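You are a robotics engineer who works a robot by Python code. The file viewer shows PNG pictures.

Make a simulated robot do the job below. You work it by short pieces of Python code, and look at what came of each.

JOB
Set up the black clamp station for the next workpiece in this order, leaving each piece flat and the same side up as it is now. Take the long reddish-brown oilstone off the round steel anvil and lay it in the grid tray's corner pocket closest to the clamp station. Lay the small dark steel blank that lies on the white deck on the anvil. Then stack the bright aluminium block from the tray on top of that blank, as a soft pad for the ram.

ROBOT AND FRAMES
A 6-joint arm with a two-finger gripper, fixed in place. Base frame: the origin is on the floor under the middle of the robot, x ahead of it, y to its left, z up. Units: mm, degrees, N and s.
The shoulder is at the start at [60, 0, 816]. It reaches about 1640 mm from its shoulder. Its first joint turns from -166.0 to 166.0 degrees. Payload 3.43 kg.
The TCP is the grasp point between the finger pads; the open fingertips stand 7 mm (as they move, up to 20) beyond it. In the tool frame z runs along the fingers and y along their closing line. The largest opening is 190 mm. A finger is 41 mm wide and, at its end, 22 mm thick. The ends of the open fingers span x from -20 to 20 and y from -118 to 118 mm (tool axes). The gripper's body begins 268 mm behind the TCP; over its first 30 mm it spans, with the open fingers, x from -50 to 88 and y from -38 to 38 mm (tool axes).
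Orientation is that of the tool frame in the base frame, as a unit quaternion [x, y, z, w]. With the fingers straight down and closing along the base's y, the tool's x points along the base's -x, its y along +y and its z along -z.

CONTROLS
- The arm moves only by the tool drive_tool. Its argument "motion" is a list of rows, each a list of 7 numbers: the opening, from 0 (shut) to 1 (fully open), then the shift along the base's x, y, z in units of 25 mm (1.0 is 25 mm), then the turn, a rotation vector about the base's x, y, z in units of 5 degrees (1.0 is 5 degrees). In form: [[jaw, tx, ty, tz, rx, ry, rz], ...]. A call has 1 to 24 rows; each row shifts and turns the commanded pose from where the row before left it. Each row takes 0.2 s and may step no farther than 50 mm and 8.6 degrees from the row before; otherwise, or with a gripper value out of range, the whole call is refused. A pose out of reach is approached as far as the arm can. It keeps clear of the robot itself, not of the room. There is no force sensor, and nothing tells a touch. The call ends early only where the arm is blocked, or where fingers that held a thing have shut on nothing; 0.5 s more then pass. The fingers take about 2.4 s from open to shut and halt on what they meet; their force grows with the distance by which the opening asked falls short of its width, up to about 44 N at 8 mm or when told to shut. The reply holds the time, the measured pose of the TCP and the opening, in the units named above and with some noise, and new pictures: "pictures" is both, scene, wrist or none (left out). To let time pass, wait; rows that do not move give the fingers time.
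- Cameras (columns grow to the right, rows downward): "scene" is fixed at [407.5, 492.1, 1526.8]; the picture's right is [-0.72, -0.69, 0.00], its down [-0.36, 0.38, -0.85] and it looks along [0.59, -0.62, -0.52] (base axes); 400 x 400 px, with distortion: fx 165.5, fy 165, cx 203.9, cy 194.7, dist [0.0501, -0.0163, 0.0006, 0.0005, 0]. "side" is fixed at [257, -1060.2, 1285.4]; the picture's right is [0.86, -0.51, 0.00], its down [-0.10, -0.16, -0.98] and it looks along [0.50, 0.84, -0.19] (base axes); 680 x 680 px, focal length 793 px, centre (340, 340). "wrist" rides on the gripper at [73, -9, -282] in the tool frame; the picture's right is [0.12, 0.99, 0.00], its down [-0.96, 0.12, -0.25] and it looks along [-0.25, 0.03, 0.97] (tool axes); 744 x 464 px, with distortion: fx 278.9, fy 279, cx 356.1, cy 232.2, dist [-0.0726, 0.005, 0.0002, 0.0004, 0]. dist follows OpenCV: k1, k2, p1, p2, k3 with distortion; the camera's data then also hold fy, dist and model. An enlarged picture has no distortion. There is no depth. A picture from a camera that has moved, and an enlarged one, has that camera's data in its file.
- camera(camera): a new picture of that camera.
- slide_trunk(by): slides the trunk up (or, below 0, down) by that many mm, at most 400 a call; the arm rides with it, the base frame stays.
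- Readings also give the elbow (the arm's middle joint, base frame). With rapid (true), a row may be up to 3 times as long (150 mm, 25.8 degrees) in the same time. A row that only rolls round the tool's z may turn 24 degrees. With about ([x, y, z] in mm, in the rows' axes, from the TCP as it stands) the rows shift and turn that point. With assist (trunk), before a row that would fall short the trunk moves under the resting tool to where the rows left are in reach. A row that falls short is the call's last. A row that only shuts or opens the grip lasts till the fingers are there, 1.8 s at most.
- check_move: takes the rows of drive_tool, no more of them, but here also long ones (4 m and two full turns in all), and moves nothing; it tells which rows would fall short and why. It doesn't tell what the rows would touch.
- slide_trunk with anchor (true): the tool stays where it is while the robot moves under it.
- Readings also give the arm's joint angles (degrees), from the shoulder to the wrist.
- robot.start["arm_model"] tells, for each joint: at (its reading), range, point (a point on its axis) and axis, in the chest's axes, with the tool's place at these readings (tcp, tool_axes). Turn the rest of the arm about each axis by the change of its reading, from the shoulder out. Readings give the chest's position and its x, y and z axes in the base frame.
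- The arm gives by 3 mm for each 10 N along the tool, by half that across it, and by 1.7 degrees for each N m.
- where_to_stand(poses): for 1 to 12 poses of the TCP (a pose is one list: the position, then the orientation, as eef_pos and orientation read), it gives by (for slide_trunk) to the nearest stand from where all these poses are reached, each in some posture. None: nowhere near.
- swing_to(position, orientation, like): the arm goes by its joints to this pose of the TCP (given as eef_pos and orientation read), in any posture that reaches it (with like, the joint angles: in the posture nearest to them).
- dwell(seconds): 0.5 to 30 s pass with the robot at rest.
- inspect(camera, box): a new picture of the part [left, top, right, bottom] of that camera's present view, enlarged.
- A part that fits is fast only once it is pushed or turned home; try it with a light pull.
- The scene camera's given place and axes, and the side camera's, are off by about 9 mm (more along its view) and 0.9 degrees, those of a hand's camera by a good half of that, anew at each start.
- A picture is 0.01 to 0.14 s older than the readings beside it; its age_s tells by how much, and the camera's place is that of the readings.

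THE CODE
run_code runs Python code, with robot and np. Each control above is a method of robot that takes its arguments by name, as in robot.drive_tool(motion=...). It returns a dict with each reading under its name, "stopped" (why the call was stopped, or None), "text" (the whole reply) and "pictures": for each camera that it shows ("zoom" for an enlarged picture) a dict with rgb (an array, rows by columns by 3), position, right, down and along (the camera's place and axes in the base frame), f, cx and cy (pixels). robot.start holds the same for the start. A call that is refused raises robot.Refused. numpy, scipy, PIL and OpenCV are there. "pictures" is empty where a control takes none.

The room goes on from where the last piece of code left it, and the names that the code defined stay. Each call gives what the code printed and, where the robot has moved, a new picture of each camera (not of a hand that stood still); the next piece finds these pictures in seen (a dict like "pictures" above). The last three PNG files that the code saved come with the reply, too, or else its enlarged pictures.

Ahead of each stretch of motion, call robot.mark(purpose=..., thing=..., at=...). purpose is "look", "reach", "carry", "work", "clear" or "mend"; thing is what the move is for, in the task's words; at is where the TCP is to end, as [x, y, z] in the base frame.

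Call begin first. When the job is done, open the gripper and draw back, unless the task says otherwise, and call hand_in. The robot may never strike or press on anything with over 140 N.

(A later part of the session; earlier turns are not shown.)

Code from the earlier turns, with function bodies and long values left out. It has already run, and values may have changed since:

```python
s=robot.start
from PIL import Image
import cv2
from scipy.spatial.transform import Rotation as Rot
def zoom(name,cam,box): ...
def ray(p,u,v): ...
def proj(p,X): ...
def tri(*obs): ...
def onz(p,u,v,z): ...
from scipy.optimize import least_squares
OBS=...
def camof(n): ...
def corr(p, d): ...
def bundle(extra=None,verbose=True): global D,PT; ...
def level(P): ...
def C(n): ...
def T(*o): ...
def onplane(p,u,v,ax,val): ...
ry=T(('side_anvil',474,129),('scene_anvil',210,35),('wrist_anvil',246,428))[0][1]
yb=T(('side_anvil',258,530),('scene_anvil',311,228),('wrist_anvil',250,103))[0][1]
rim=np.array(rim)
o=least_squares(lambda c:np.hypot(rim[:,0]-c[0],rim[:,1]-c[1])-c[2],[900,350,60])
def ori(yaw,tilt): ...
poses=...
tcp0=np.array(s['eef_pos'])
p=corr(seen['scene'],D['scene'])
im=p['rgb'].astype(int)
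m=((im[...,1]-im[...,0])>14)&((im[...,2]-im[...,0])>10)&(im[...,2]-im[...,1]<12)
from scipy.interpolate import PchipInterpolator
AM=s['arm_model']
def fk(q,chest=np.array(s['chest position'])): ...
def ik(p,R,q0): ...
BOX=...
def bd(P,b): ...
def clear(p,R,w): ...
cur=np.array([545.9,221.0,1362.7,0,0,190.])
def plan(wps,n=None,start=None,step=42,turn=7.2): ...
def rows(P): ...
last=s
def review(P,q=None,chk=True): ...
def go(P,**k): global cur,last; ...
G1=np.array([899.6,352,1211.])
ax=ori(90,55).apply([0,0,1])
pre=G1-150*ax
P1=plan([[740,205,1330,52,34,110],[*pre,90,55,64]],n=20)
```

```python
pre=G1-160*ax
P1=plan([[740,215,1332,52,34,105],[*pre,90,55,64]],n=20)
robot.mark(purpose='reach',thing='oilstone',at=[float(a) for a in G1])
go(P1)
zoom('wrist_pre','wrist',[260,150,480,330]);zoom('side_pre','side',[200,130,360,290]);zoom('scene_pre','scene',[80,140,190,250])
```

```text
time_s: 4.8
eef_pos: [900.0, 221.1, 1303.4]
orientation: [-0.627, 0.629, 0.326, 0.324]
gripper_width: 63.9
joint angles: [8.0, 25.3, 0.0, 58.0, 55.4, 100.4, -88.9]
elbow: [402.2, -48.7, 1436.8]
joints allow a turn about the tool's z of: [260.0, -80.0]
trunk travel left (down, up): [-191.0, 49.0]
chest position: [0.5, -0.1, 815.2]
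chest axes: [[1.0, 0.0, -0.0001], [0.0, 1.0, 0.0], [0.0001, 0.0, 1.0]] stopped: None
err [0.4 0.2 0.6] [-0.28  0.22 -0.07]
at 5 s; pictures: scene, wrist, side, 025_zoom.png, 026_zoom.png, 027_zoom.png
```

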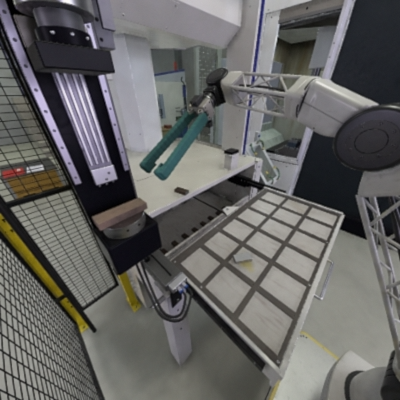

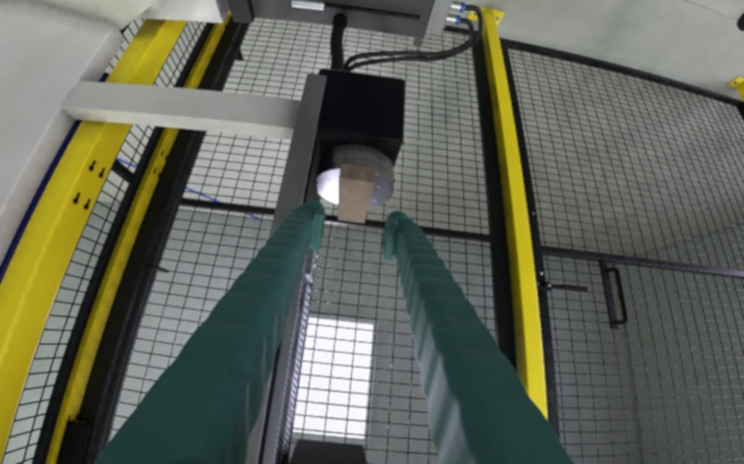

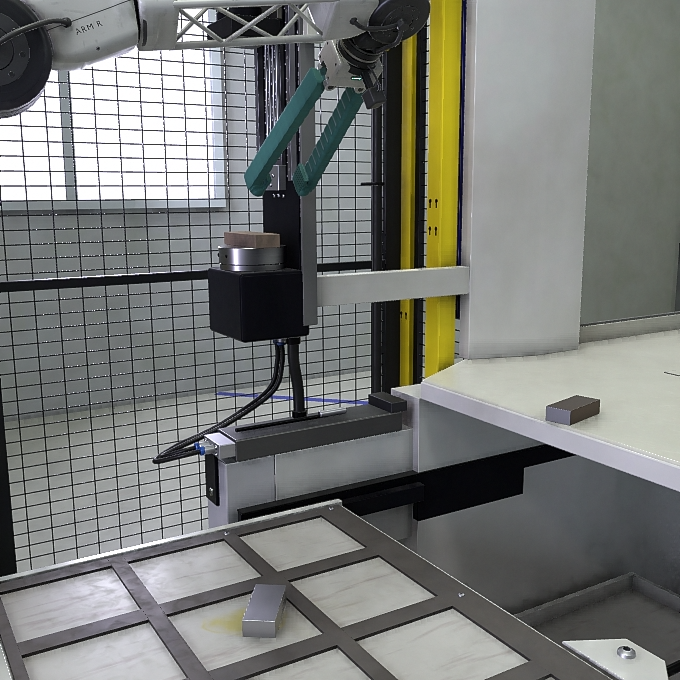

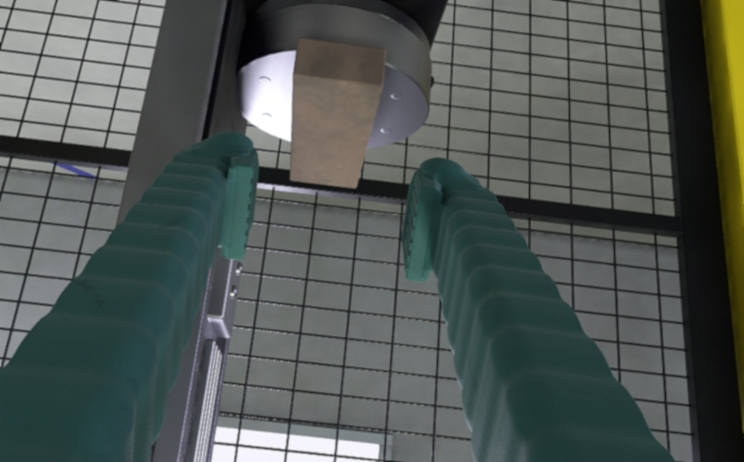

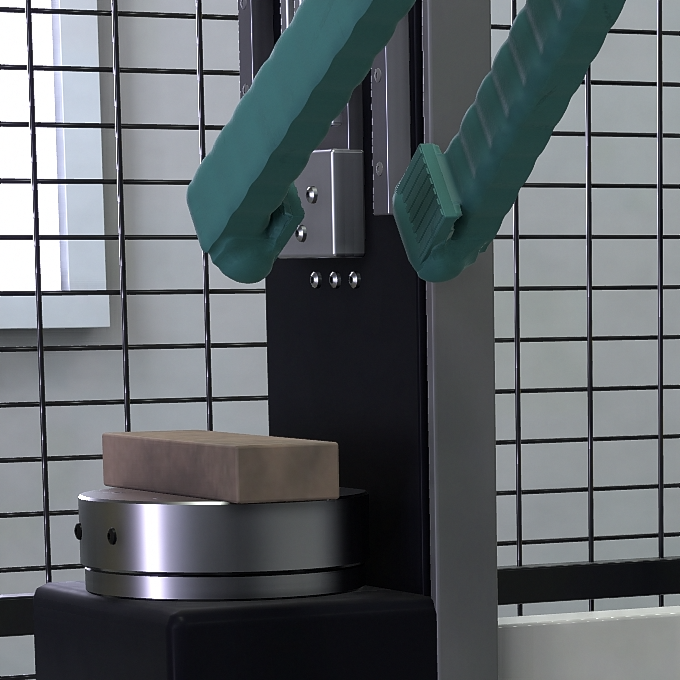

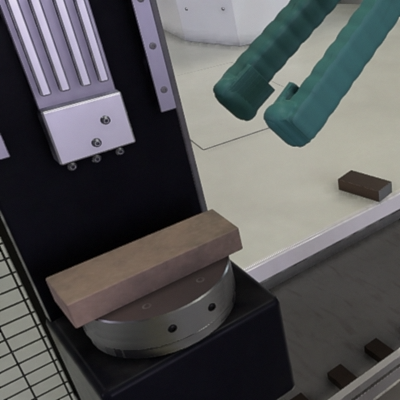

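```python
for k,uv in {'O1':(383,83),'O2':(293,73),'O3':(357,188),'O4':(290,180),'O1b':(386,49)}.items(): OBS[k].append(('wrist_pre',*uv))
OBS['c1'].append(('wrist_pre',233.5,293));OBS['c2'].append(('wrist_pre',239.5,269))
bundle(level)
zoom('side_tip','side',[230,135,330,235]);zoom('scene_tip','scene',[130,135,190,195]);zoom('wrist_tip','wrist',[290,185,420,266])
```

```text
side [-0.13  0.87 -3.52  0.48 -0.2   0.48]
scene [ 2.93 -1.73  8.02  0.26  0.17  0.23]
wrist [ 3.96  0.76 -1.85 -0.49 -0.05 -0.13]
sA [956.3 152.4 701.8] [0.5, 0.3, 0.4]
sB [746.2 153.5 701.9] [0.7, 0.8, 1.1]
P1 [926.6 138.4 700.8] [0.6, 0.9, 1.2]
P2 [925.4 -19.8 700.9] [0.2, 0.2, 0.4]
P3 [759.3 -19.1 701. ] [0.4, 0.3, 0.9]
P4 [759.5 138.8 701.1] [0.9, 0.4, 0.7]
O1 [ 874.8  277.5 1207.8] [0.9, 1.8, 1.7, 0.7]
O2 [ 924.   278.8 1207.8] [1.3, 1.3, 0.4, 1.2]
O3 [ 874.9  427.4 1207.8] [0.0, 1.3, 1.5, 0.6]
O4 [ 925.4  427.6 1207.8] [1.7, 0.8, 1.9, 0.7]
O1b [ 875.   279.5 1184. ] [0.7, 1.1, 0.6, 0.7]
O3b [ 875.2  428.7 1184.5] [0.5, 0.3, 0.6]
Aa [ 639.1 -154.7  721.1] [0.1, 0.5]
Ab [ 675.1 -180.1  721.1] [0.5, 2.3]
Ac [732.6 -99.9 721. ] [0.0, 0.1]
Ad [697.1 -73.8 720.9] [0.2, 0.4]
Aab [ 638.4 -155.6  697. ] [0.2, 0.9]
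Ba [1192.8 -150.2  934.4] [0.2, 0.7]
Bb [1204.1 -192.2  934.7] [0.5, 0.9]
Bc [1299.8 -168.9  934.3] [0.1, 0.7]
Bd [1289.1 -125.9  934.4] [0.1, 0.6]
Bab [1192.9 -149.9  910.6] [0.2, 1.0]
Bbb [1203.8 -192.4  910.3] [0.2, 0.7]
c1 [ 944.8  341.5 1316.8] [0.2, 0.2, 0.3, 0.6]
c2 [ 944.8  353.6 1299.6] [0.2, 0.3, 0.3, 0.2]
an1 [ 838.7  334.1 1167.8] [0.3, 0.6, 0.6]
an2 [ 837.5  370.1 1167.9] [0.7, 0.2, 1.2]
R1t [ 847.9  293.7 1592.4] [0.0, 0.0]
R1b [ 847.5  295.7 1558.5] [0.9, 0.7]
R2t [ 847.5  409.  1592.4] [0.5, 0.7]
R2b [ 848.   411.  1558.8] [0.2, 0.5]
at 5 s; pictures: 029_zoom.png, 030_zoom.png, 031_zoom.png
```

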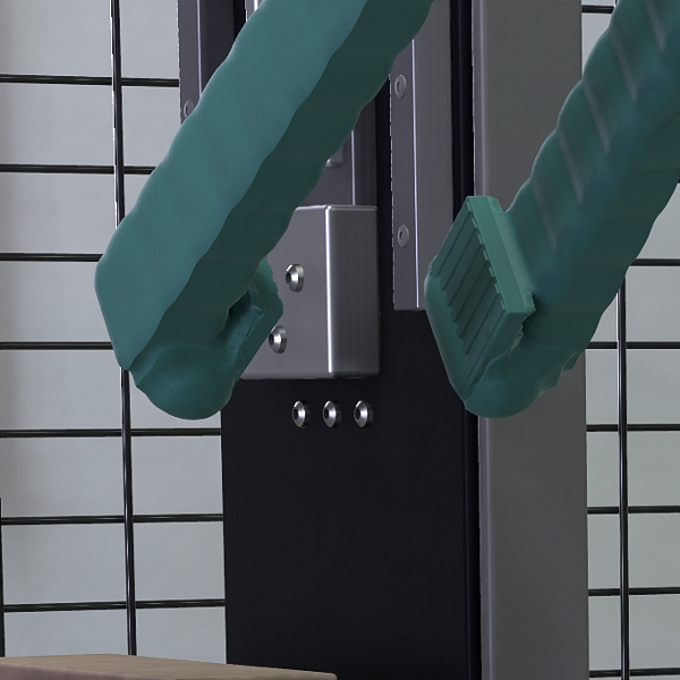

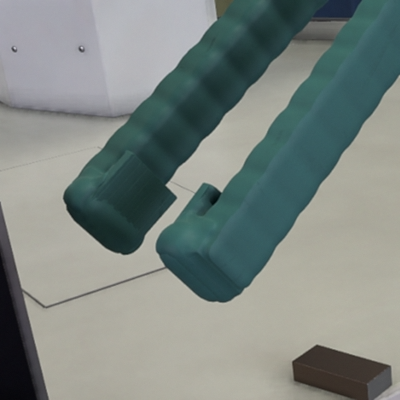

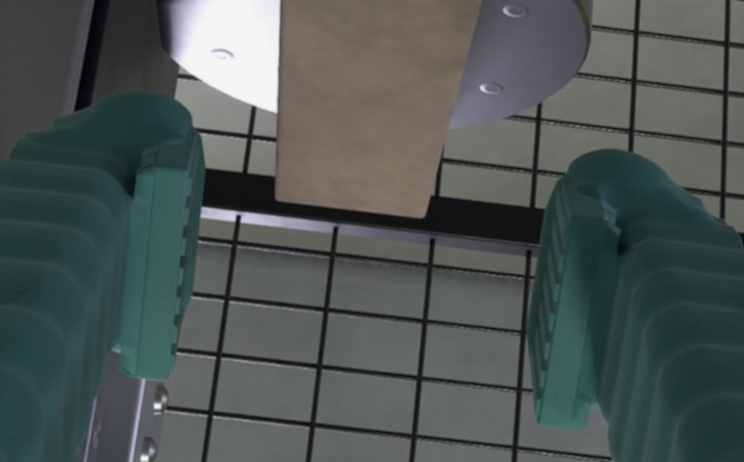

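```python
def totool(X,r=None):
    r=r or last; return Rot.from_quat(r['orientation']).inv().apply(np.array(X)-r['eef_pos']).round(1)
def ontool(p,u,v,ax,val,r=None):
    r=r or last;o,d=ray(p,u,v);Ri=Rot.from_quat(r['orientation']).inv();o=Ri.apply(o-r['eef_pos']);d=Ri.apply(d);return (o+d*(val-o[ax])/d[ax]).round(1)
a=T(('side_tip',467,199),('scene_tip',133,153),('wrist_tip',168,380));print(a,totool(a[0]))
a=T(('side_tip',508,313),('scene_tip',177,197),('wrist_tip',188,168));print(a,totool(a[0]))
a=T(('side_tip',97,272),('scene_tip',209,251));print('outer near finger',a,totool(a[0]))
a=T(('side_tip',122,366),('scene_tip',246,287));print('outer near finger',a,totool(a[0]))
p=C('wrist_tip')
for u,v in [(15,145),(25,135),(55,122),(85,105),(140,91),(720,222),(735,232)]: print((u,v),ontool(p,u,v,2,5),ontool(p,u,v,2,12))
print('tip outline')
for u,v in [(424,290),(435,335),(450,375),(466,407),(490,417),(520,410),(545,385)]: print([ontool(C('side_tip'),u,v,1,y) for y in(-34,-42)],onplane(C('side_tip'),u,v,0,942))
print('col edge wrist',[onplane(C('wrist_pre'),u,v,1,268) for u,v in [(228,2),(205,125),(166,2)]])
print('col edge side',[onplane(C('side_tip'),u,v,1,268) for u,v in [(468,600),(482,600),(490,600),(587,600)]], onplane(C('side_tip'),226,600,1,438))
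print('bolts',T(('side_pre',316,280),('scene_pre',72,166)),T(('side_pre',355,280),('scene_pre',120,152)))
zoom('wrist_col','wrist',[280,50,420,210]);zoom('wrist_f','wrist',[90,150,600,464])
```

```text
(array([ 929.6,  208.3, 1334.1]), [0.5, 0.3, 0.2]) [-17.8 -29.5 -28.2]
(array([ 929.5,  186.9, 1304.2]), [0.1, 0.2, 0.3]) [ 19.  -29.5 -28.4]
outer near finger (array([ 833.8,  229.9, 1315.2]), [0.1, 0.1]) [-14.5  66.3   0.4]
outer near finger (array([ 832.4,  213.4, 1291.4]), [0.2, 0.2]) [14.5 67.5  0.7]
(15, 145) [ 12.4 -64.9   5. ] [ 11.  -66.3  12. ]
(25, 135) [ 14.5 -63.1   5. ] [ 13.1 -64.6  12. ]
(55, 122) [ 17.6 -57.8   5. ] [ 16.3 -59.1  12. ]
(85, 105) [ 21.4 -52.5   5. ] [ 20.2 -53.7  12. ]
(140, 91) [ 25.3 -42.7   5. ] [ 24.1 -43.6  12. ]
(720, 222) [13.8 67.3  5. ] [12.4 69.1 12. ]
(735, 232) [12.2 70.5  5. ] [10.8 72.3 12. ]
tip outline
[array([-18.5, -34. ,  12.6]), array([-27.7, -42. ,  25. ])] [ 942.   257.3 1311.4]
[array([ -5.4, -34. ,  14.6]), array([-14.4, -42. ,  27. ])] [ 942.   251.4 1299.4]
[array([  8. , -34. ,  13.9]), array([ -0.9, -42. ,  26.4])] [ 942.   243.1 1288.8]
[array([ 19.9, -34. ,  11.6]), array([ 11.2, -42. ,  24. ])] [ 942.   234.3 1280.3]
[array([ 29.7, -34. ,   2.1]), array([ 21.1, -42. ,  14.4])] [ 942.   220.8 1277.7]
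[array([ 37.9, -34. , -12.4]), array([ 29.3, -42. ,  -0.3])] [ 942.   204.  1279.5]
[array([ 40.6, -34. , -27.3]), array([ 32.1, -42. , -15.3])] [ 942.   190.2 1285.9]
col edge wrist [array([ 963.8,  268. , 1174.4]), array([ 964.1,  268. , 1249.7]), array([ 996.6,  268. , 1179.3])]
col edge side [array([ 959.4,  268. , 1227.7]), array([ 963.7,  268. , 1227.6]), array([ 966.2,  268. , 1227.5]), array([ 997. ,  268. , 1226.7])] [ 966.3  438.  1222.7]
bolts (array([ 961.7,  373.5, 1278.5]), [0.2, 0.2]) (array([ 961.4,  333.4, 1277.9]), [0.4, 0.4])
at 5 s; pictures: 032_zoom.png, 033_zoom.png
```

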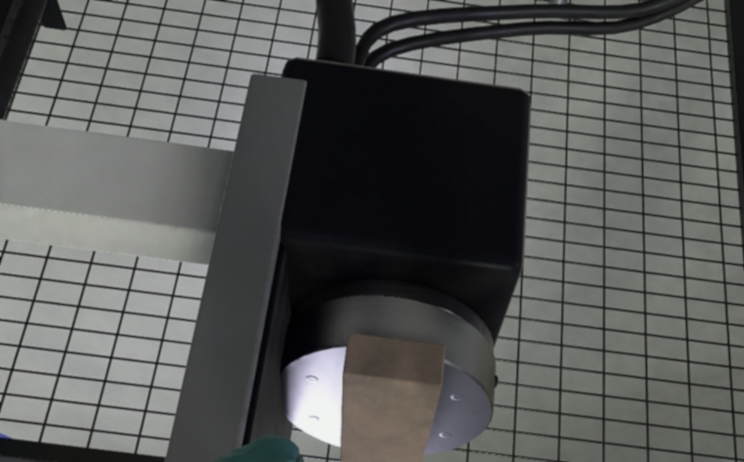

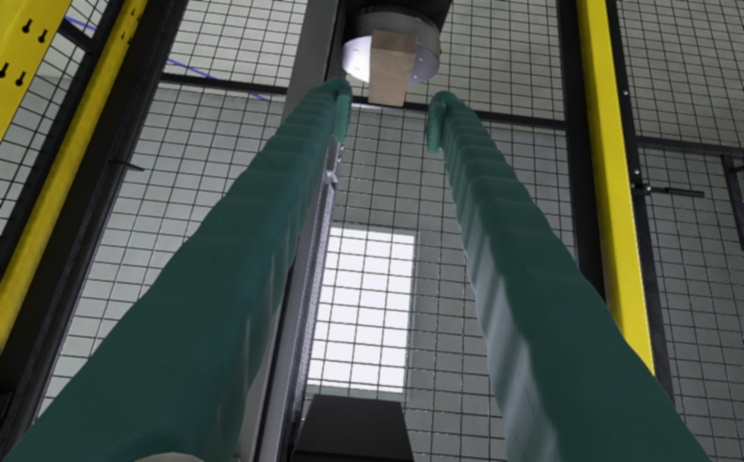

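```python
z=zoom('wrist_gap','wrist',[285,150,385,230])
im=z['rgb'].astype(float);g=(255*(im/255)**0.5).astype(np.uint8).copy()
p=C('wrist_gap')
def draw(g,p,A,B,col=(255,0,0),dots=12):
    for t in np.linspace(0,1,dots):
        u,v=proj(p,np.array(A)*(1-t)+np.array(B)*t)[0];cv2.circle(g,(int(round(u)),int(round(v))),1,col,-1)
draw(g,p,[962,270,1150],[962,270,1280]);draw(g,p,[962,438,1150],[962,438,1280],(255,255,0))
draw(g,p,[925,278,1207.8],[925,428,1207.8],(0,0,255))
Rm=Rot.from_quat(last['orientation']);tp=np.array(last['eef_pos'])
draw(g,p,tp+Rm.apply([14.5,-65.5,0]),tp+Rm.apply([-14.5,-65.5,0]),(255,0,255),6)
draw(g,p,tp+Rm.apply([18,-30,-28]),tp+Rm.apply([-18,-30,-28]),(255,0,255),6)
Image.fromarray(g).resize((1488,int(g.shape[0]*2))).save('gap.png')
```

```text
at 5 s; pictures: gap.png
```

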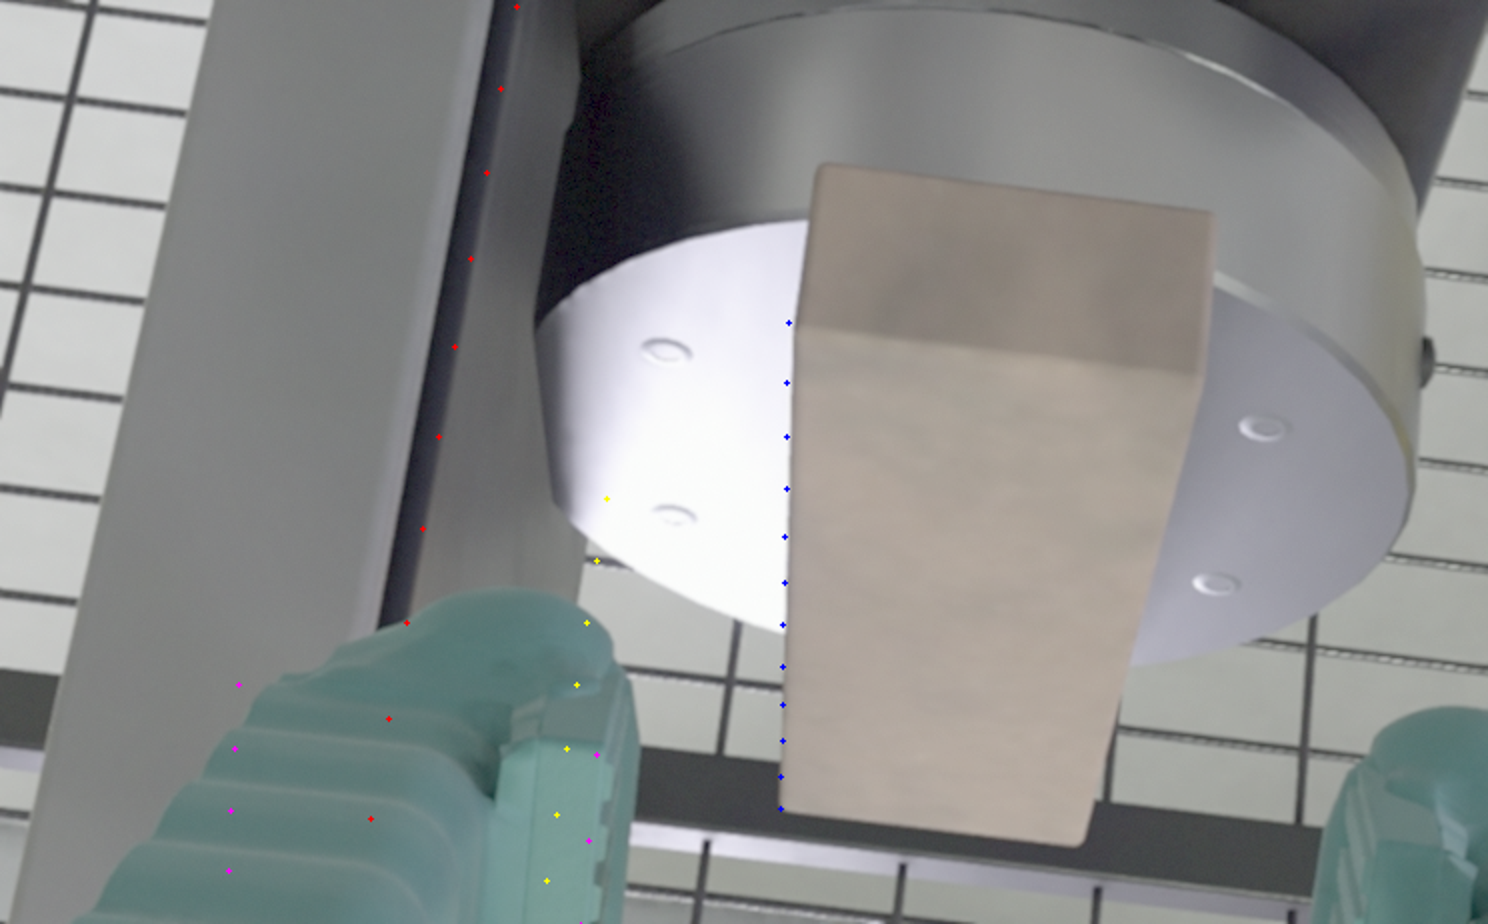

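```python
G1=np.array([897.0,359,1211.5])
robot.mark(purpose='reach',thing='oilstone',at=[float(a) for a in G1])
P=plan([[*(G1-135*ax),90,55,58],[*(G1-45*ax),90,55,58]],n=14)
print(P.round(1))
go(P)
z=zoom('wrist_gap','wrist',[285,150,425,270]);zoom('side_tip','side',[205,180,320,295]);zoom('scene_tip','scene',[88,175,158,245])
```

```text
[[ 899.6  220.9 1302.8   90.    55.    64. ]
 [ 899.4  222.7 1302.    90.    55.    63.5]
 [ 898.8  227.3 1299.8   90.    55.    62.2]
 [ 897.9  234.9 1296.2   90.    55.    60.1]
 [ 897.1  245.1 1290.8   90.    55.    58.2]
 [ 897.   255.  1285.1   90.    55.    58. ]
 [ 897.   264.8 1279.1   90.    55.    58. ]
 [ 897.   274.6 1273.    90.    55.    58. ]
 [ 897.   284.2 1266.5   90.    55.    58. ]
 [ 897.   293.7 1259.9   90.    55.    58. ]
 [ 897.   303.  1252.9   90.    55.    58. ]
 [ 897.   311.7 1246.1   90.    55.    58. ]
 [ 897.   317.7 1241.1   90.    55.    58. ]
 [ 897.   321.2 1238.2   90.    55.    58. ]
 [ 897.   322.1 1237.3   90.    55.    58. ]]
time_s: 7.8
eef_pos: [898.0, 323.0, 1237.3]
orientation: [-0.626, 0.627, 0.328, 0.327]
gripper_width: 57.0
joint angles: [1.2, 23.4, 0.0, 68.6, 55.1, 89.9, -92.4]
elbow: [386.3, -4.7, 1447.6]
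joints allow a turn about the tool's z of: [260.0, -80.0]
trunk travel left (down, up): [-191.0, 49.0]
chest position: [0.5, -0.1, 815.2]
chest axes: [[1.0, 0.0, -0.0001], [0.0, 1.0, 0.0], [0.0001, 0.0, 1.0]] stopped: None
err [ 1.   0.9 -0. ] [ 0.2   0.11 -0.03]
at 8 s; pictures: scene, wrist, side, 036_zoom.png, 037_zoom.png, 038_zoom.png
```

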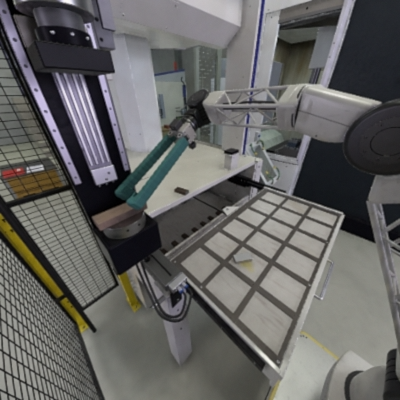

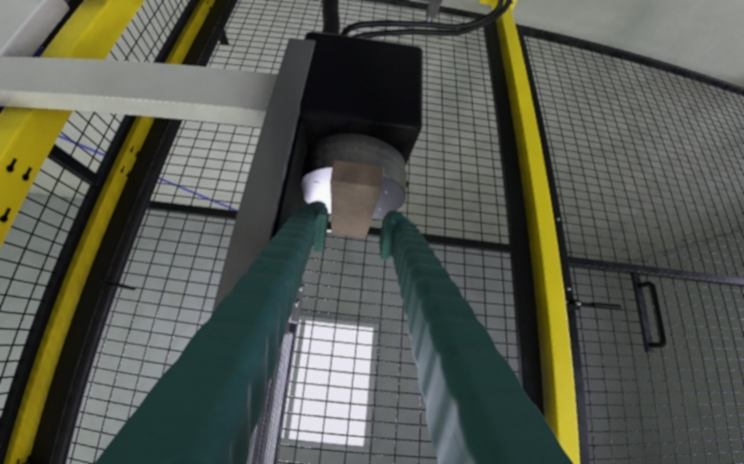

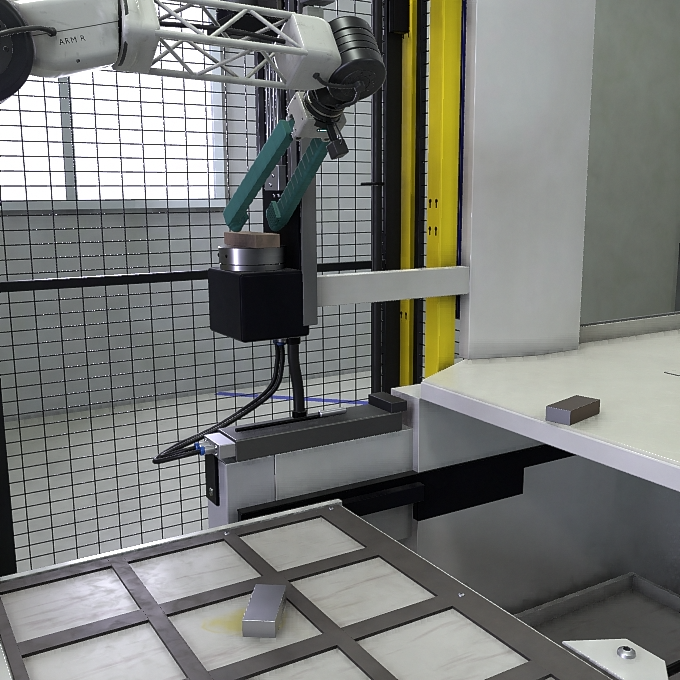

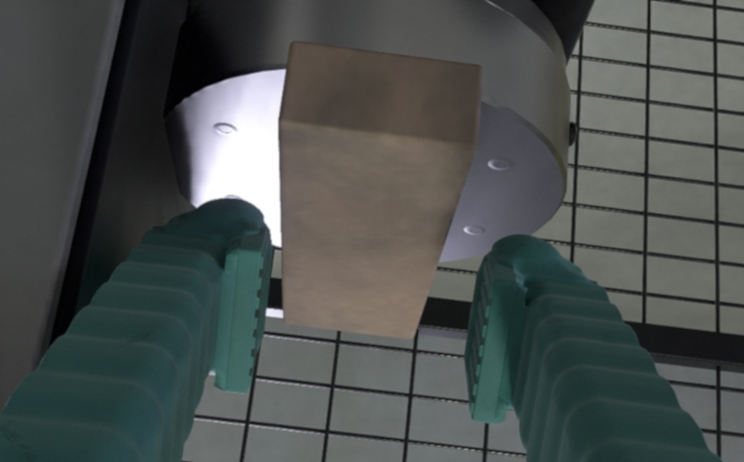

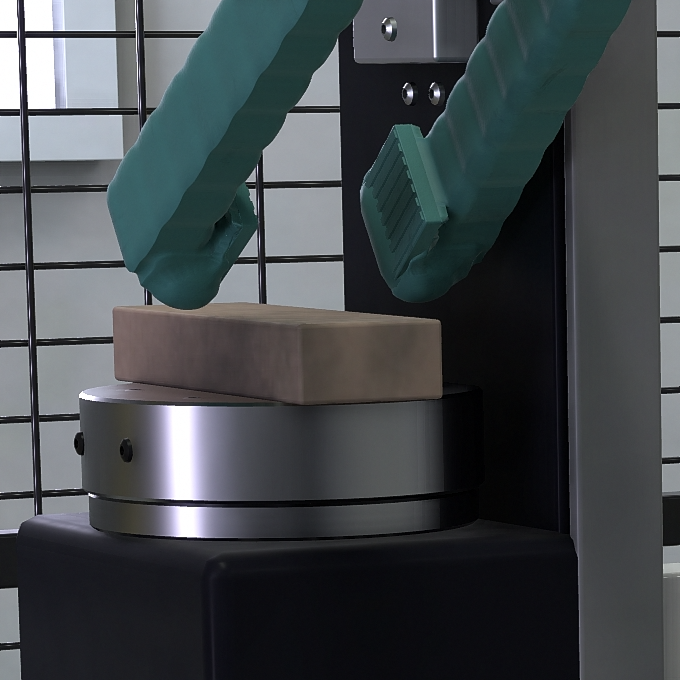

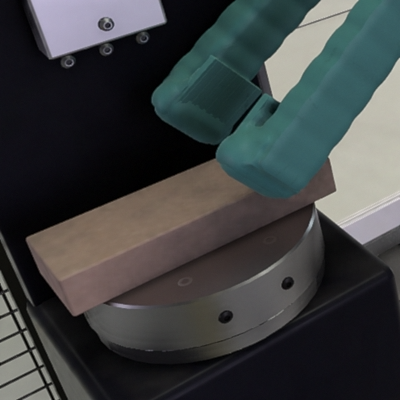

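```python
p=C('wrist_gap')
e=[onz(p,u,v,1207.8) for u,v in [(279,120),(284,323),(476,144),(415,338)]];print(e,ontool(p,273,250,2,5),ontool(p,263,252,2,-28))
print(onplane(C('side_tip'),412,303,0,937),onplane(C('side_tip'),187,310,0,859))
assert max(e[0][0],e[1][0])<926
P=plan([[*G1,90,55,58]],n=8);go(P,pictures='none')
if np.abs(np.array(last['eef_pos'])-cur[:3]).max()<2.2:
    b=cur.copy();b[5]=0;go(np.array([cur,b]),pictures='none')
z=zoom('wrist_g1','wrist',[285,150,425,270]);zoom('side_g1','side',[205,180,320,295]);zoom('scene_g1','scene',[88,175,158,245])
```

```text
[array([ 922.8,  275.3, 1207.8]), array([ 923.4,  423.5, 1207.8]), array([ 874.5,  275.2, 1207.8]), array([ 874.1,  423.2, 1207.8])] [ 13.6 -25.2   5. ] [ 19.6 -25.2 -28. ]
[ 937.   325.9 1211.4] [ 859.   329.2 1211.6]
time_s: 9.7
eef_pos: [896.3, 358.7, 1211.8]
orientation: [-0.626, 0.627, 0.328, 0.327]
gripper_width: 57.0
joint angles: [-1.3, 23.3, 0.0, 71.7, 55.3, 86.2, -93.3]
elbow: [385.3, 6.4, 1448.5]
joints allow a turn about the tool's z of: [260.0, -80.0]
trunk travel left (down, up): [-191.0, 49.0]
chest position: [0.5, 0.0, 815.2]
chest axes: [[1.0, 0.0002, -0.0001], [-0.0002, 1.0, -0.0001], [0.0001, 0.0001, 1.0]] stopped: None
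err [-0.7 -0.3  0.3] [ 0.2   0.11 -0.03]
time_s: 11.0
eef_pos: [896.3, 358.3, 1211.7]
orientation: [-0.627, 0.627, 0.327, 0.327]
gripper_width: 49.8
joint angles: [-1.2, 23.3, 0.0, 71.7, 55.3, 86.2, -93.4]
elbow: [385.3, 6.4, 1448.5]
joints allow a turn about the tool's z of: [260.0, -80.0]
trunk travel left (down, up): [-191.0, 49.0]
chest position: [0.4, 0.0, 815.2]
chest axes: [[1.0, 0.0, -0.0001], [0.0, 1.0, 0.0], [0.0001, 0.0, 1.0]] stopped: None
err [-0.7 -0.7  0.2] [0.09 0.   0.  ]
at 11 s; pictures: scene, wrist, side, 042_zoom.png, 043_zoom.png, 044_zoom.png
```

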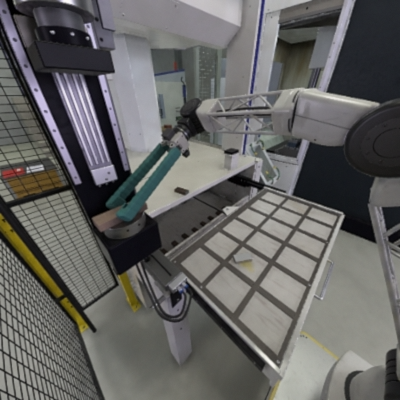

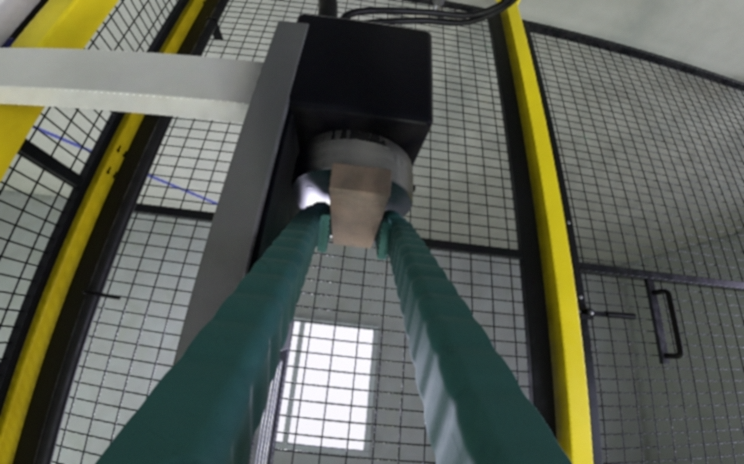

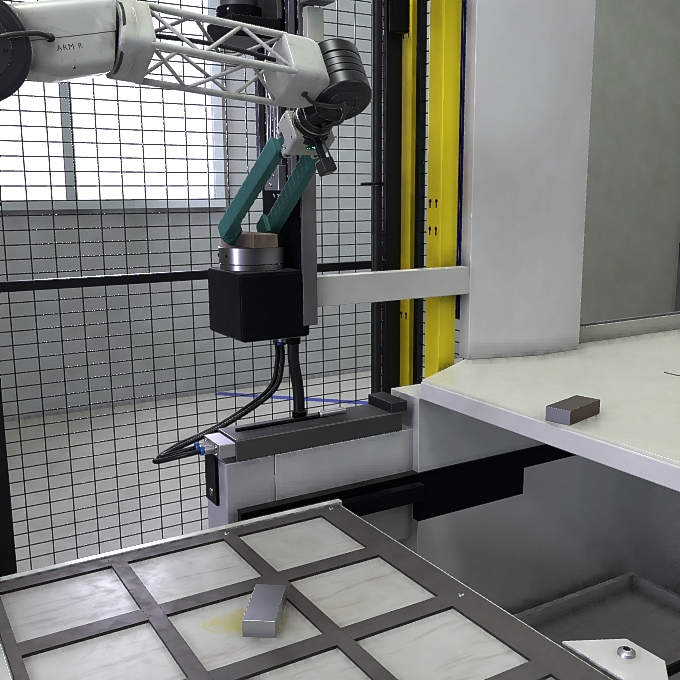

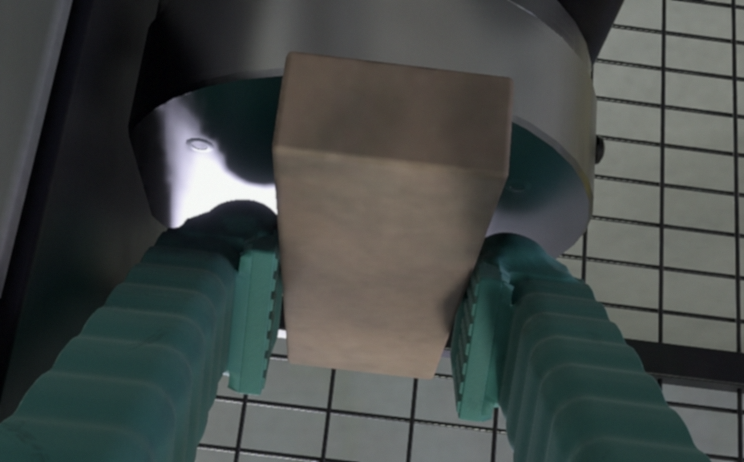

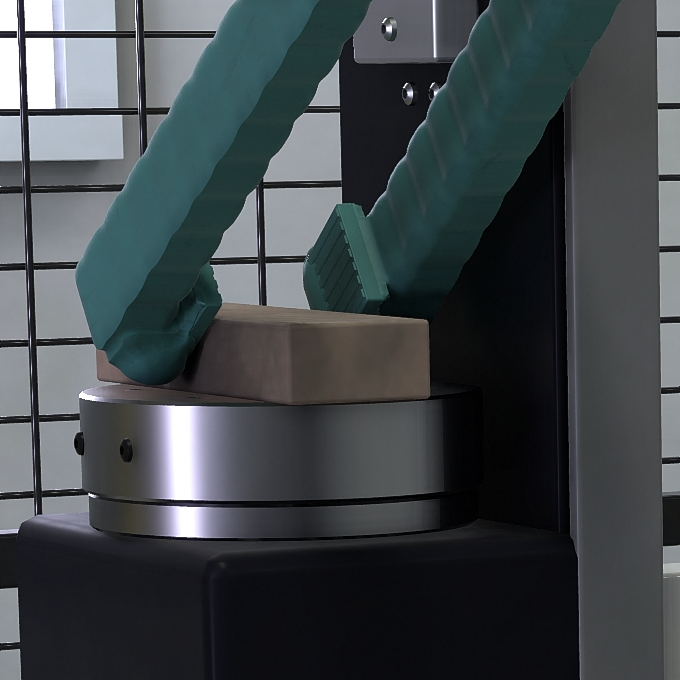

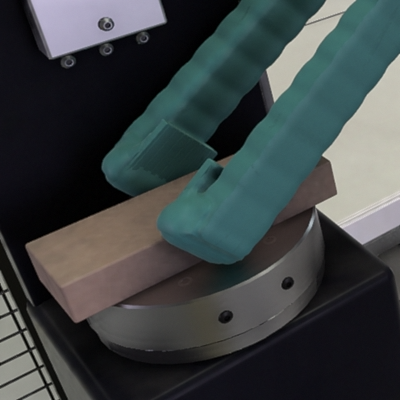

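```python
D1=np.array([842.7,65.5,724.5])
robot.mark(purpose='carry',thing='oilstone',at=[float(a) for a in D1])
P=plan([[895.5,354,1220,90,55,0],[889,328,1238,90,55,0]],n=6);go(P,pictures='none')
zoom('wrist_l1','wrist',[285,150,425,270]);zoom('side_l1','side',[205,180,320,295]);zoom('scene_l1','scene',[88,175,158,245])
P2=plan([[872,235,1250,90,55,0],[852,120,1190,90,55,0],[843,68,1000,90,55,0],[D1[0],D1[1],750,90,55,0]],n=24)
review(P2)
```

```text
time_s: 12.5
eef_pos: [889.3, 329.3, 1237.8]
orientation: [-0.626, 0.627, 0.328, 0.327]
gripper_width: 49.8
joint angles: [0.8, 22.6, 0.0, 69.9, 55.1, 89.3, -92.5]
elbow: [374.6, -3.1, 1452.1]
joints allow a turn about the tool's z of: [260.0, -80.0]
trunk travel left (down, up): [-191.0, 49.0]
chest position: [0.6, 0.0, 815.2]
chest axes: [[1.0, 0.0, -0.0003], [0.0, 1.0, -0.0002], [0.0003, 0.0002, 1.0]] stopped: None
err [ 0.3  1.3 -0.2] [ 0.2   0.11 -0.03]
[ 888.  322. 1240.   90.   55.    0.] ('rail-', 36) [  1.  22.   0.  70.  55.  90. -93.]
[ 885.  308. 1244.   90.   55.    0.] ('rail-', 42) [  2.  22.   0.  70.  55.  91. -93.]
[ 881.  284. 1248.   90.   55.    0.] ('rail-', 51) [  4.  22.   0.  70.  55.  92. -94.]
[ 875.  252. 1250.   90.   55.    0.] ('column', 64) [  6.  22.   0.  70.  55.  94. -95.]
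[ 870.  221. 1249.   90.   55.    0.] ('column', 72) [  8.  22.   0.  70.  55.  96. -96.]
[ 864.  187. 1239.   90.   55.    0.] ('column', 91) [ 11.  21.   0.  72.  54.  97. -99.]
[ 858.  155. 1222.   90.   55.    0.] ('column', 116) [  13.   22.    0.   73.   54.   98. -102.]
[ 854.  129. 1201.   90.   55.    0.] ('abase', 130) [  15.   22.    0.   75.   53.   98. -104.]
[ 851.  114. 1180.   90.   55.    0.] ('abase', 135) [  16.   22.    0.   77.   53.   97. -107.]
[ 849.  101. 1154.   90.   55.    0.] ('abase', 141) [  17.   22.    0.   80.   52.   96. -110.]
[ 847.   89. 1122.   90.   55.    0.] ('abase', 151) [  18.   23.    0.   82.   52.   95. -113.]
[ 845.   80. 1088.   90.   55.    0.] ('abase', 160) [  18.   24.    0.   85.   51.   93. -116.]
[ 844.   73. 1052.   90.   55.    0.] ('abase', 167) [  19.   24.    0.   88.   51.   92. -119.]
[ 843.   69. 1017.   90.   55.    0.] ('abase', 171) [  19.   25.    0.   90.   51.   90. -122.]
[843.  68. 985.  90.  55.   0.] ('sbase', 167) [  19.   26.    0.   92.   51.   88. -124.]
[843.  67. 952.  90.  55.   0.] ('sbase', 144) [  19.   27.    0.   94.   51.   86. -127.]
[843.  67. 920.  90.  55.   0.] ('sbase', 126) [  19.   29.    0.   96.   51.   84. -129.]
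[843.  66. 887.  90.  55.   0.] ('sbase', 107) [  19.   30.    0.   98.   51.   82. -131.]
[843.  66. 854.  90.  55.   0.] ('sbase', 92) [  19.   32.    0.   99.   52.   80. -134.]
[843.  66. 821.  90.  55.   0.] ('sbase', 87) [  19.   33.    0.  101.   52.   78. -136.]
[843.  66. 789.  90.  55.   0.] ('tray', 56) [  19.   35.    0.  102.   53.   77. -138.]
[843.  66. 767.  90.  55.   0.] ('tray', 34) [  19.   36.    0.  103.   53.   75. -140.]
[843.  66. 754.  90.  55.   0.] ('tray', 20) [  19.   37.    0.  103.   53.   75. -141.]
[843.  65. 750.  90.  55.   0.] ('tray', 17) [  19.   37.    0.  103.   53.   75. -141.]
24 rows; max step 36.936670044972566 0.0
every row is in reach
at 13 s; pictures: scene, wrist, side, 047_zoom.png, 048_zoom.png, 049_zoom.png
```

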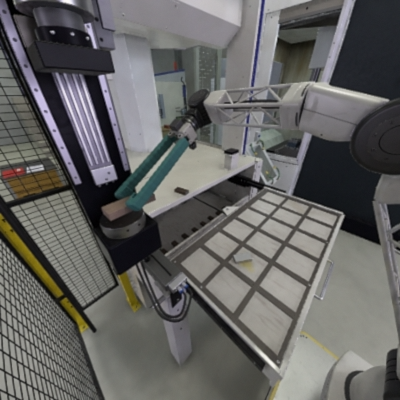

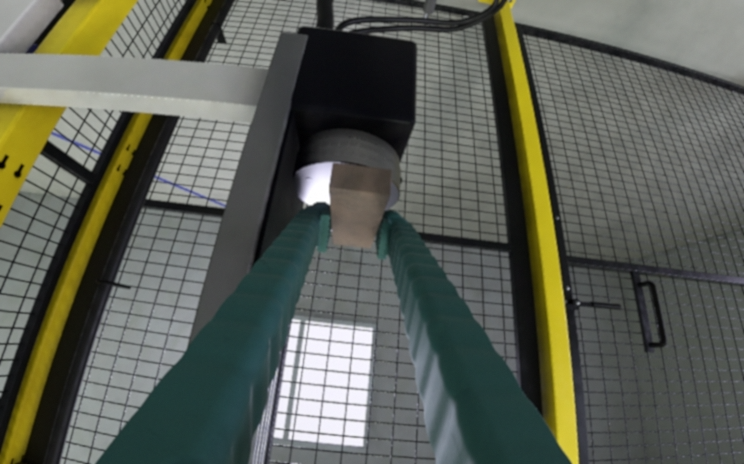

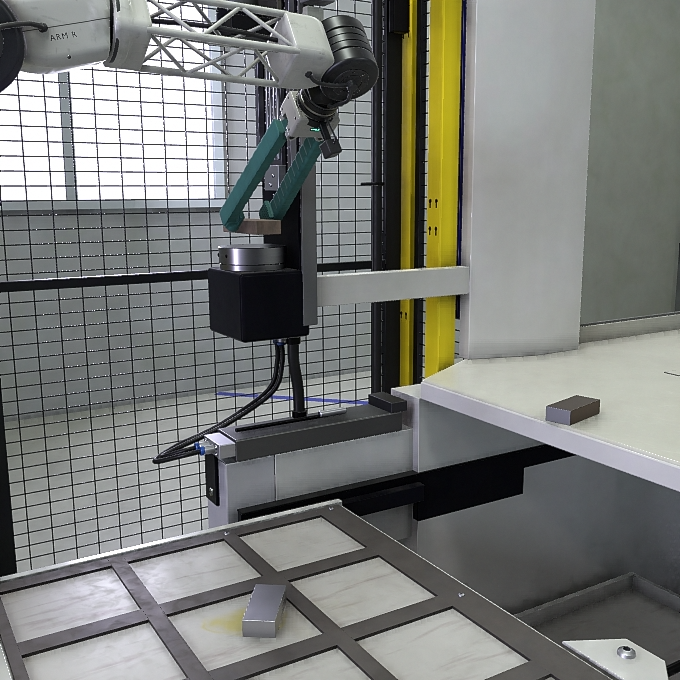

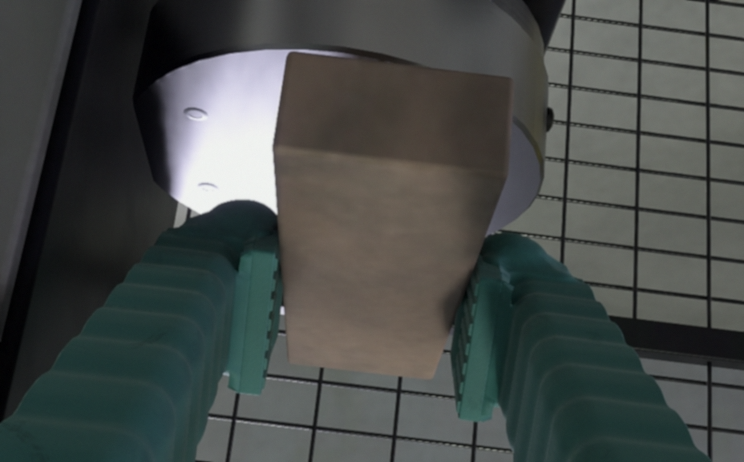

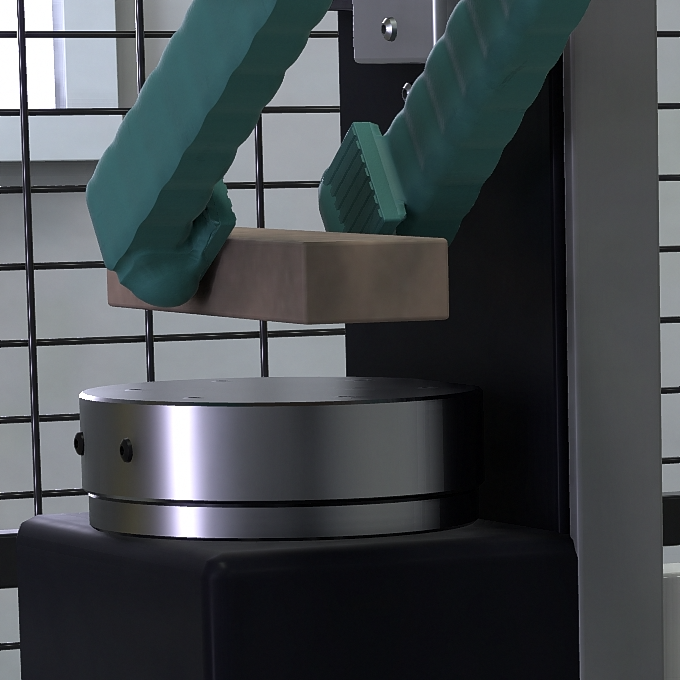

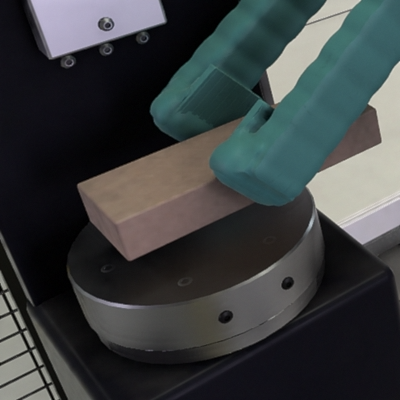

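```python
P2=plan([[876,235,1240,90,55,0],[857,125,1175,90,55,0],[845,74,1000,90,55,0],[D1[0],D1[1],745,90,55,0]],n=24)
go(P2,pictures='none')
zoom('wrist_h1','wrist',[230,120,490,280]);zoom('side_h1','side',[230,470,370,610]);zoom('scene_h1','scene',[168,228,238,298])
```

```text
time_s: 17.6
eef_pos: [843.4, 65.5, 744.1]
orientation: [-0.627, 0.627, 0.328, 0.327]
gripper_width: 49.8
joint angles: [19.3, 37.6, 0.0, 103.0, 53.5, 74.4, -141.5]
elbow: [502.7, -156.8, 1346.1]
joints allow a turn about the tool's z of: [310.0, -30.0]
trunk travel left (down, up): [-191.0, 49.0]
chest position: [0.6, -0.1, 815.2]
chest axes: [[1.0, 0.0, -0.0003], [0.0, 1.0, 0.0001], [0.0003, -0.0001, 1.0]] stopped: None
err [ 0.7  0.  -0.9] [0.16 0.07 0.04]
at 18 s; pictures: scene, wrist, side, 053_zoom.png, 054_zoom.png, 055_zoom.png
```

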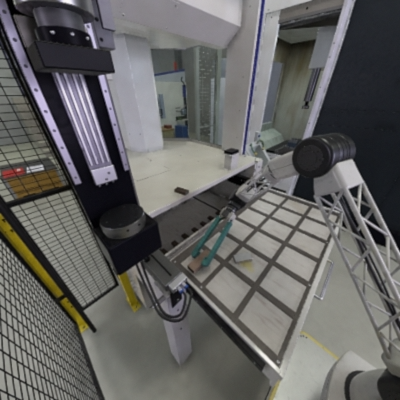

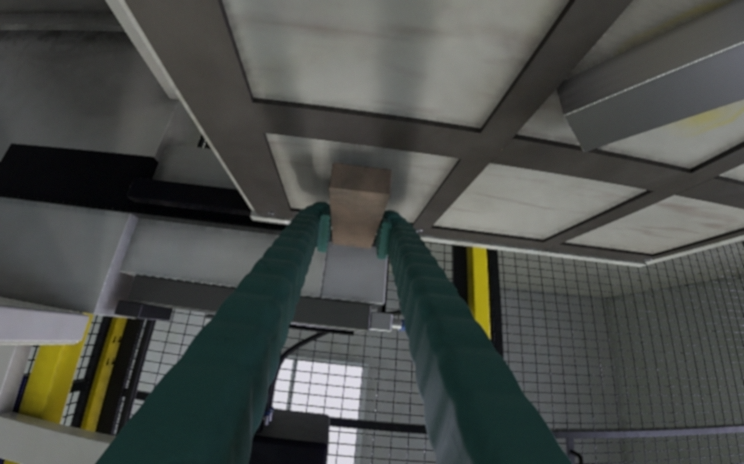

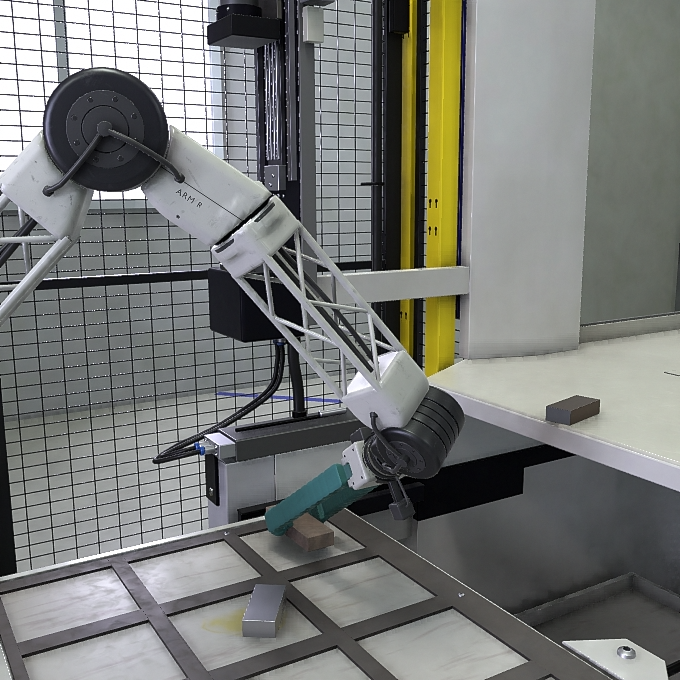

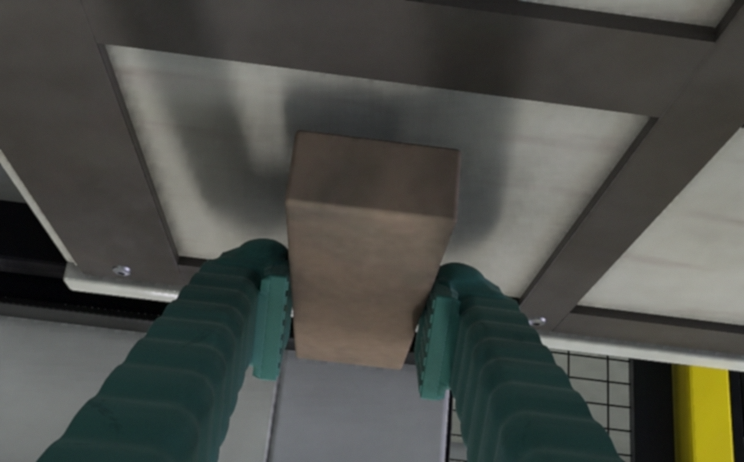

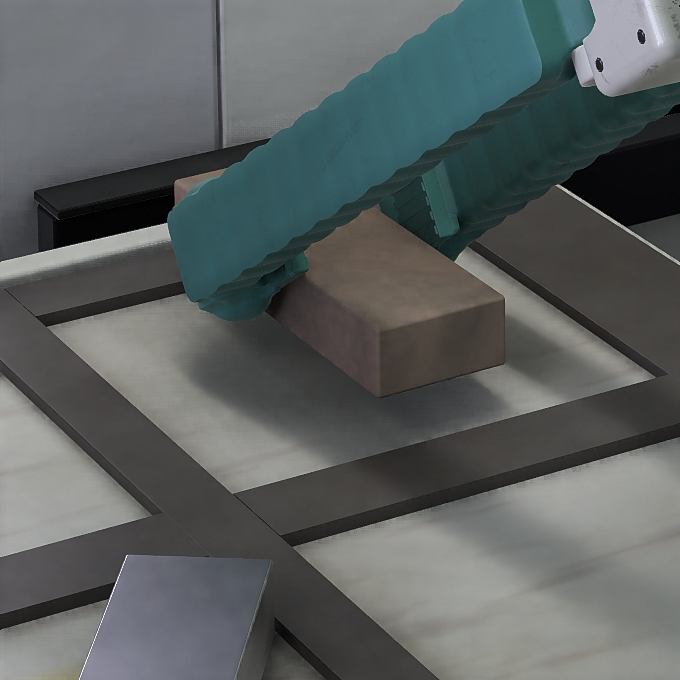

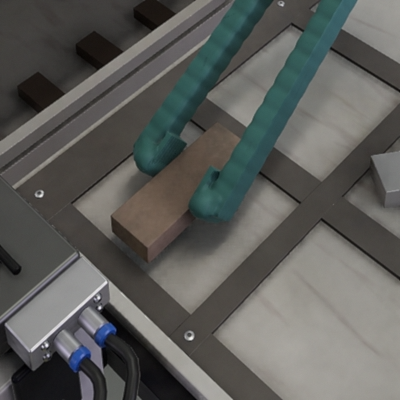

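```python
for k,uv in {'P2':(97,43),'P3':(657,118),'P1':(178,265),'sA':(122,271),'sB':(538,321)}.items(): OBS[k].append(('wrist_h1',*uv))
OBS['P2'].append(('side_h1',667,374));OBS['P3'].append(('side_h1',234,494));OBS['P4'].append(('side_h1',37,316));OBS['P4'].append(('scene_h1',191,317));OBS['P1'].append(('scene_h1',70,204));OBS['P3'].append(('scene_h1',303,202))
OBS.update({'H1':[('side_h1',380,332),('wrist_h1',456,220)],'H2':[('side_h1',505,297),('wrist_h1',286,200),('scene_h1',218,123)],
'H3':[('side_h1',175,180),('wrist_h1',402,369),('scene_h1',146,247)],'H4':[('wrist_h1',296,358),('scene_h1',111,215)],
'H1b':[('side_h1',381,398),('wrist_h1',460,150)],'H2b':[('side_h1',505,363),('wrist_h1',297,130)]})
bundle(level)
print('floor',onplane(C('side_h1'),48,326,1,PT['P4'][1]),onplane(C('side_h1'),150,301,1,PT['P4'][1]),onplane(C('side_h1'),150,289,1,PT['P4'][1]))
```

```text
side [ 2.46 -0.14 -7.17  0.42 -0.26  0.35]
scene [3.94 0.59 7.04 0.4  0.03 0.34]
wrist [ 3.37  0.22 -1.97 -0.55 -0.02 -0.3 ]
sA [958.7 153.1 699.4] [0.4, 0.5, 0.4, 0.1]
sB [747.6 153.5 699.4] [0.8, 1.0, 1.2, 0.4]
P1 [928.8 139.  698.4] [0.7, 1.2, 1.2, 0.1, 0.3]
P2 [928.3 -19.6 698.5] [0.3, 0.3, 0.3, 0.8, 0.8]
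P3 [761.2 -19.6 698.7] [0.5, 0.1, 0.8, 1.3, 1.3, 2.1]
P4 [761.  138.9 698.6] [1.2, 0.3, 0.7, 0.6, 1.6]
O1 [ 875.4  278.1 1207.3] [1.0, 2.0, 1.7, 0.7]
O2 [ 924.7  279.6 1207.3] [1.6, 1.3, 0.3, 1.1]
O3 [ 875.2  428.5 1207.2] [0.3, 1.3, 1.6, 0.8]
O4 [ 925.9  428.8 1207.3] [1.7, 0.7, 1.9, 0.9]
O1b [ 875.6  280.1 1183.4] [0.7, 0.9, 0.6, 0.6]
O3b [ 875.6  429.8 1183.7] [0.6, 0.4, 0.6]
Aa [ 640.9 -154.9  718.6] [0.1, 0.6]
Ab [ 677.2 -180.3  718.6] [0.5, 2.3]
Ac [734.8 -99.8 718.6] [0.1, 0.3]
Ad [699.  -73.7 718.4] [0.2, 0.5]
Aab [ 640.3 -155.7  694.3] [0.3, 1.1]
Ba [1195.8 -150.5  934.2] [0.3, 0.5]
Bb [1207.2 -192.5  934.5] [0.5, 1.1]
Bc [1303.3 -169.   934.2] [0.1, 0.7]
Bd [1292.3 -126.   934.3] [0.1, 0.5]
Bab [1196.  -150.1  910.2] [0.2, 0.9]
Bbb [1207.1 -192.8  910. ] [0.1, 0.5]
c1 [ 945.2  342.5 1316.7] [0.3, 0.3, 0.4, 0.7]
c2 [ 945.2  354.6 1299.4] [0.3, 0.3, 0.3, 0.3]
an1 [ 839.1  334.9 1167. ] [0.2, 0.5, 0.5]
an2 [ 837.9  371.  1167.1] [0.7, 0.2, 1.2]
R1t [ 847.5  294.1 1592.9] [0.0, 0.1]
R1b [ 847.1  296.1 1558.8] [0.8, 0.6]
R2t [ 846.9  409.9 1592.8] [0.4, 0.5]
R2b [ 847.5  411.9 1559.1] [0.1, 0.5]
H1 [818.8 -14.  738.4] [0.5, 0.4]
H2 [867.8 -12.  738. ] [0.8, 0.5, 0.9]
H3 [816.4 137.5 738.4] [0.4, 1.1, 1.7]
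H4 [866.  137.4 738.7] [0.1, 0.2]
H1b [818.9 -13.6 714.8] [0.5, 0.4]
H2b [867.6 -12.2 714.4] [0.5, 0.4]
floor [765.3 138.9 693.6] [805.7 138.9 693.7] [805.8 138.9 698.3]
at 18 s; pictures: none, as the robot has not moved
```

```python
D1=np.array([844,63,724.0])
robot.mark(purpose='carry',thing='oilstone',at=[float(a) for a in D1])
P=plan([[844,63,735,89.4,55,0],[*D1,89.4,55,0]],n=7);go(P,pictures='none')
zoom('wrist_d1','wrist',[230,120,490,280]);zoom('side_d1','side',[230,470,370,610]);zoom('scene_d1','scene',[168,228,238,298])
```

```text
time_s: 19.1
eef_pos: [846.2, 63.3, 725.7]
orientation: [-0.625, 0.629, 0.327, 0.328]
gripper_width: 49.8
joint angles: [19.5, 38.7, 0.0, 103.6, 54.0, 73.3, -142.7]
elbow: [510.0, -159.2, 1339.6]
joints allow a turn about the tool's z of: [310.0, -30.0]
trunk travel left (down, up): [-191.0, 49.0]
chest position: [0.6, -0.1, 815.2]
chest axes: [[1.0, 0.0, -0.0002], [0.0, 1.0, 0.0001], [0.0002, -0.0001, 1.0]] stopped: None
err [2.2 0.3 1.7] [0.16 0.08 0.28]
at 19 s; pictures: scene, wrist, side, 058_zoom.png, 059_zoom.png, 060_zoom.png
```

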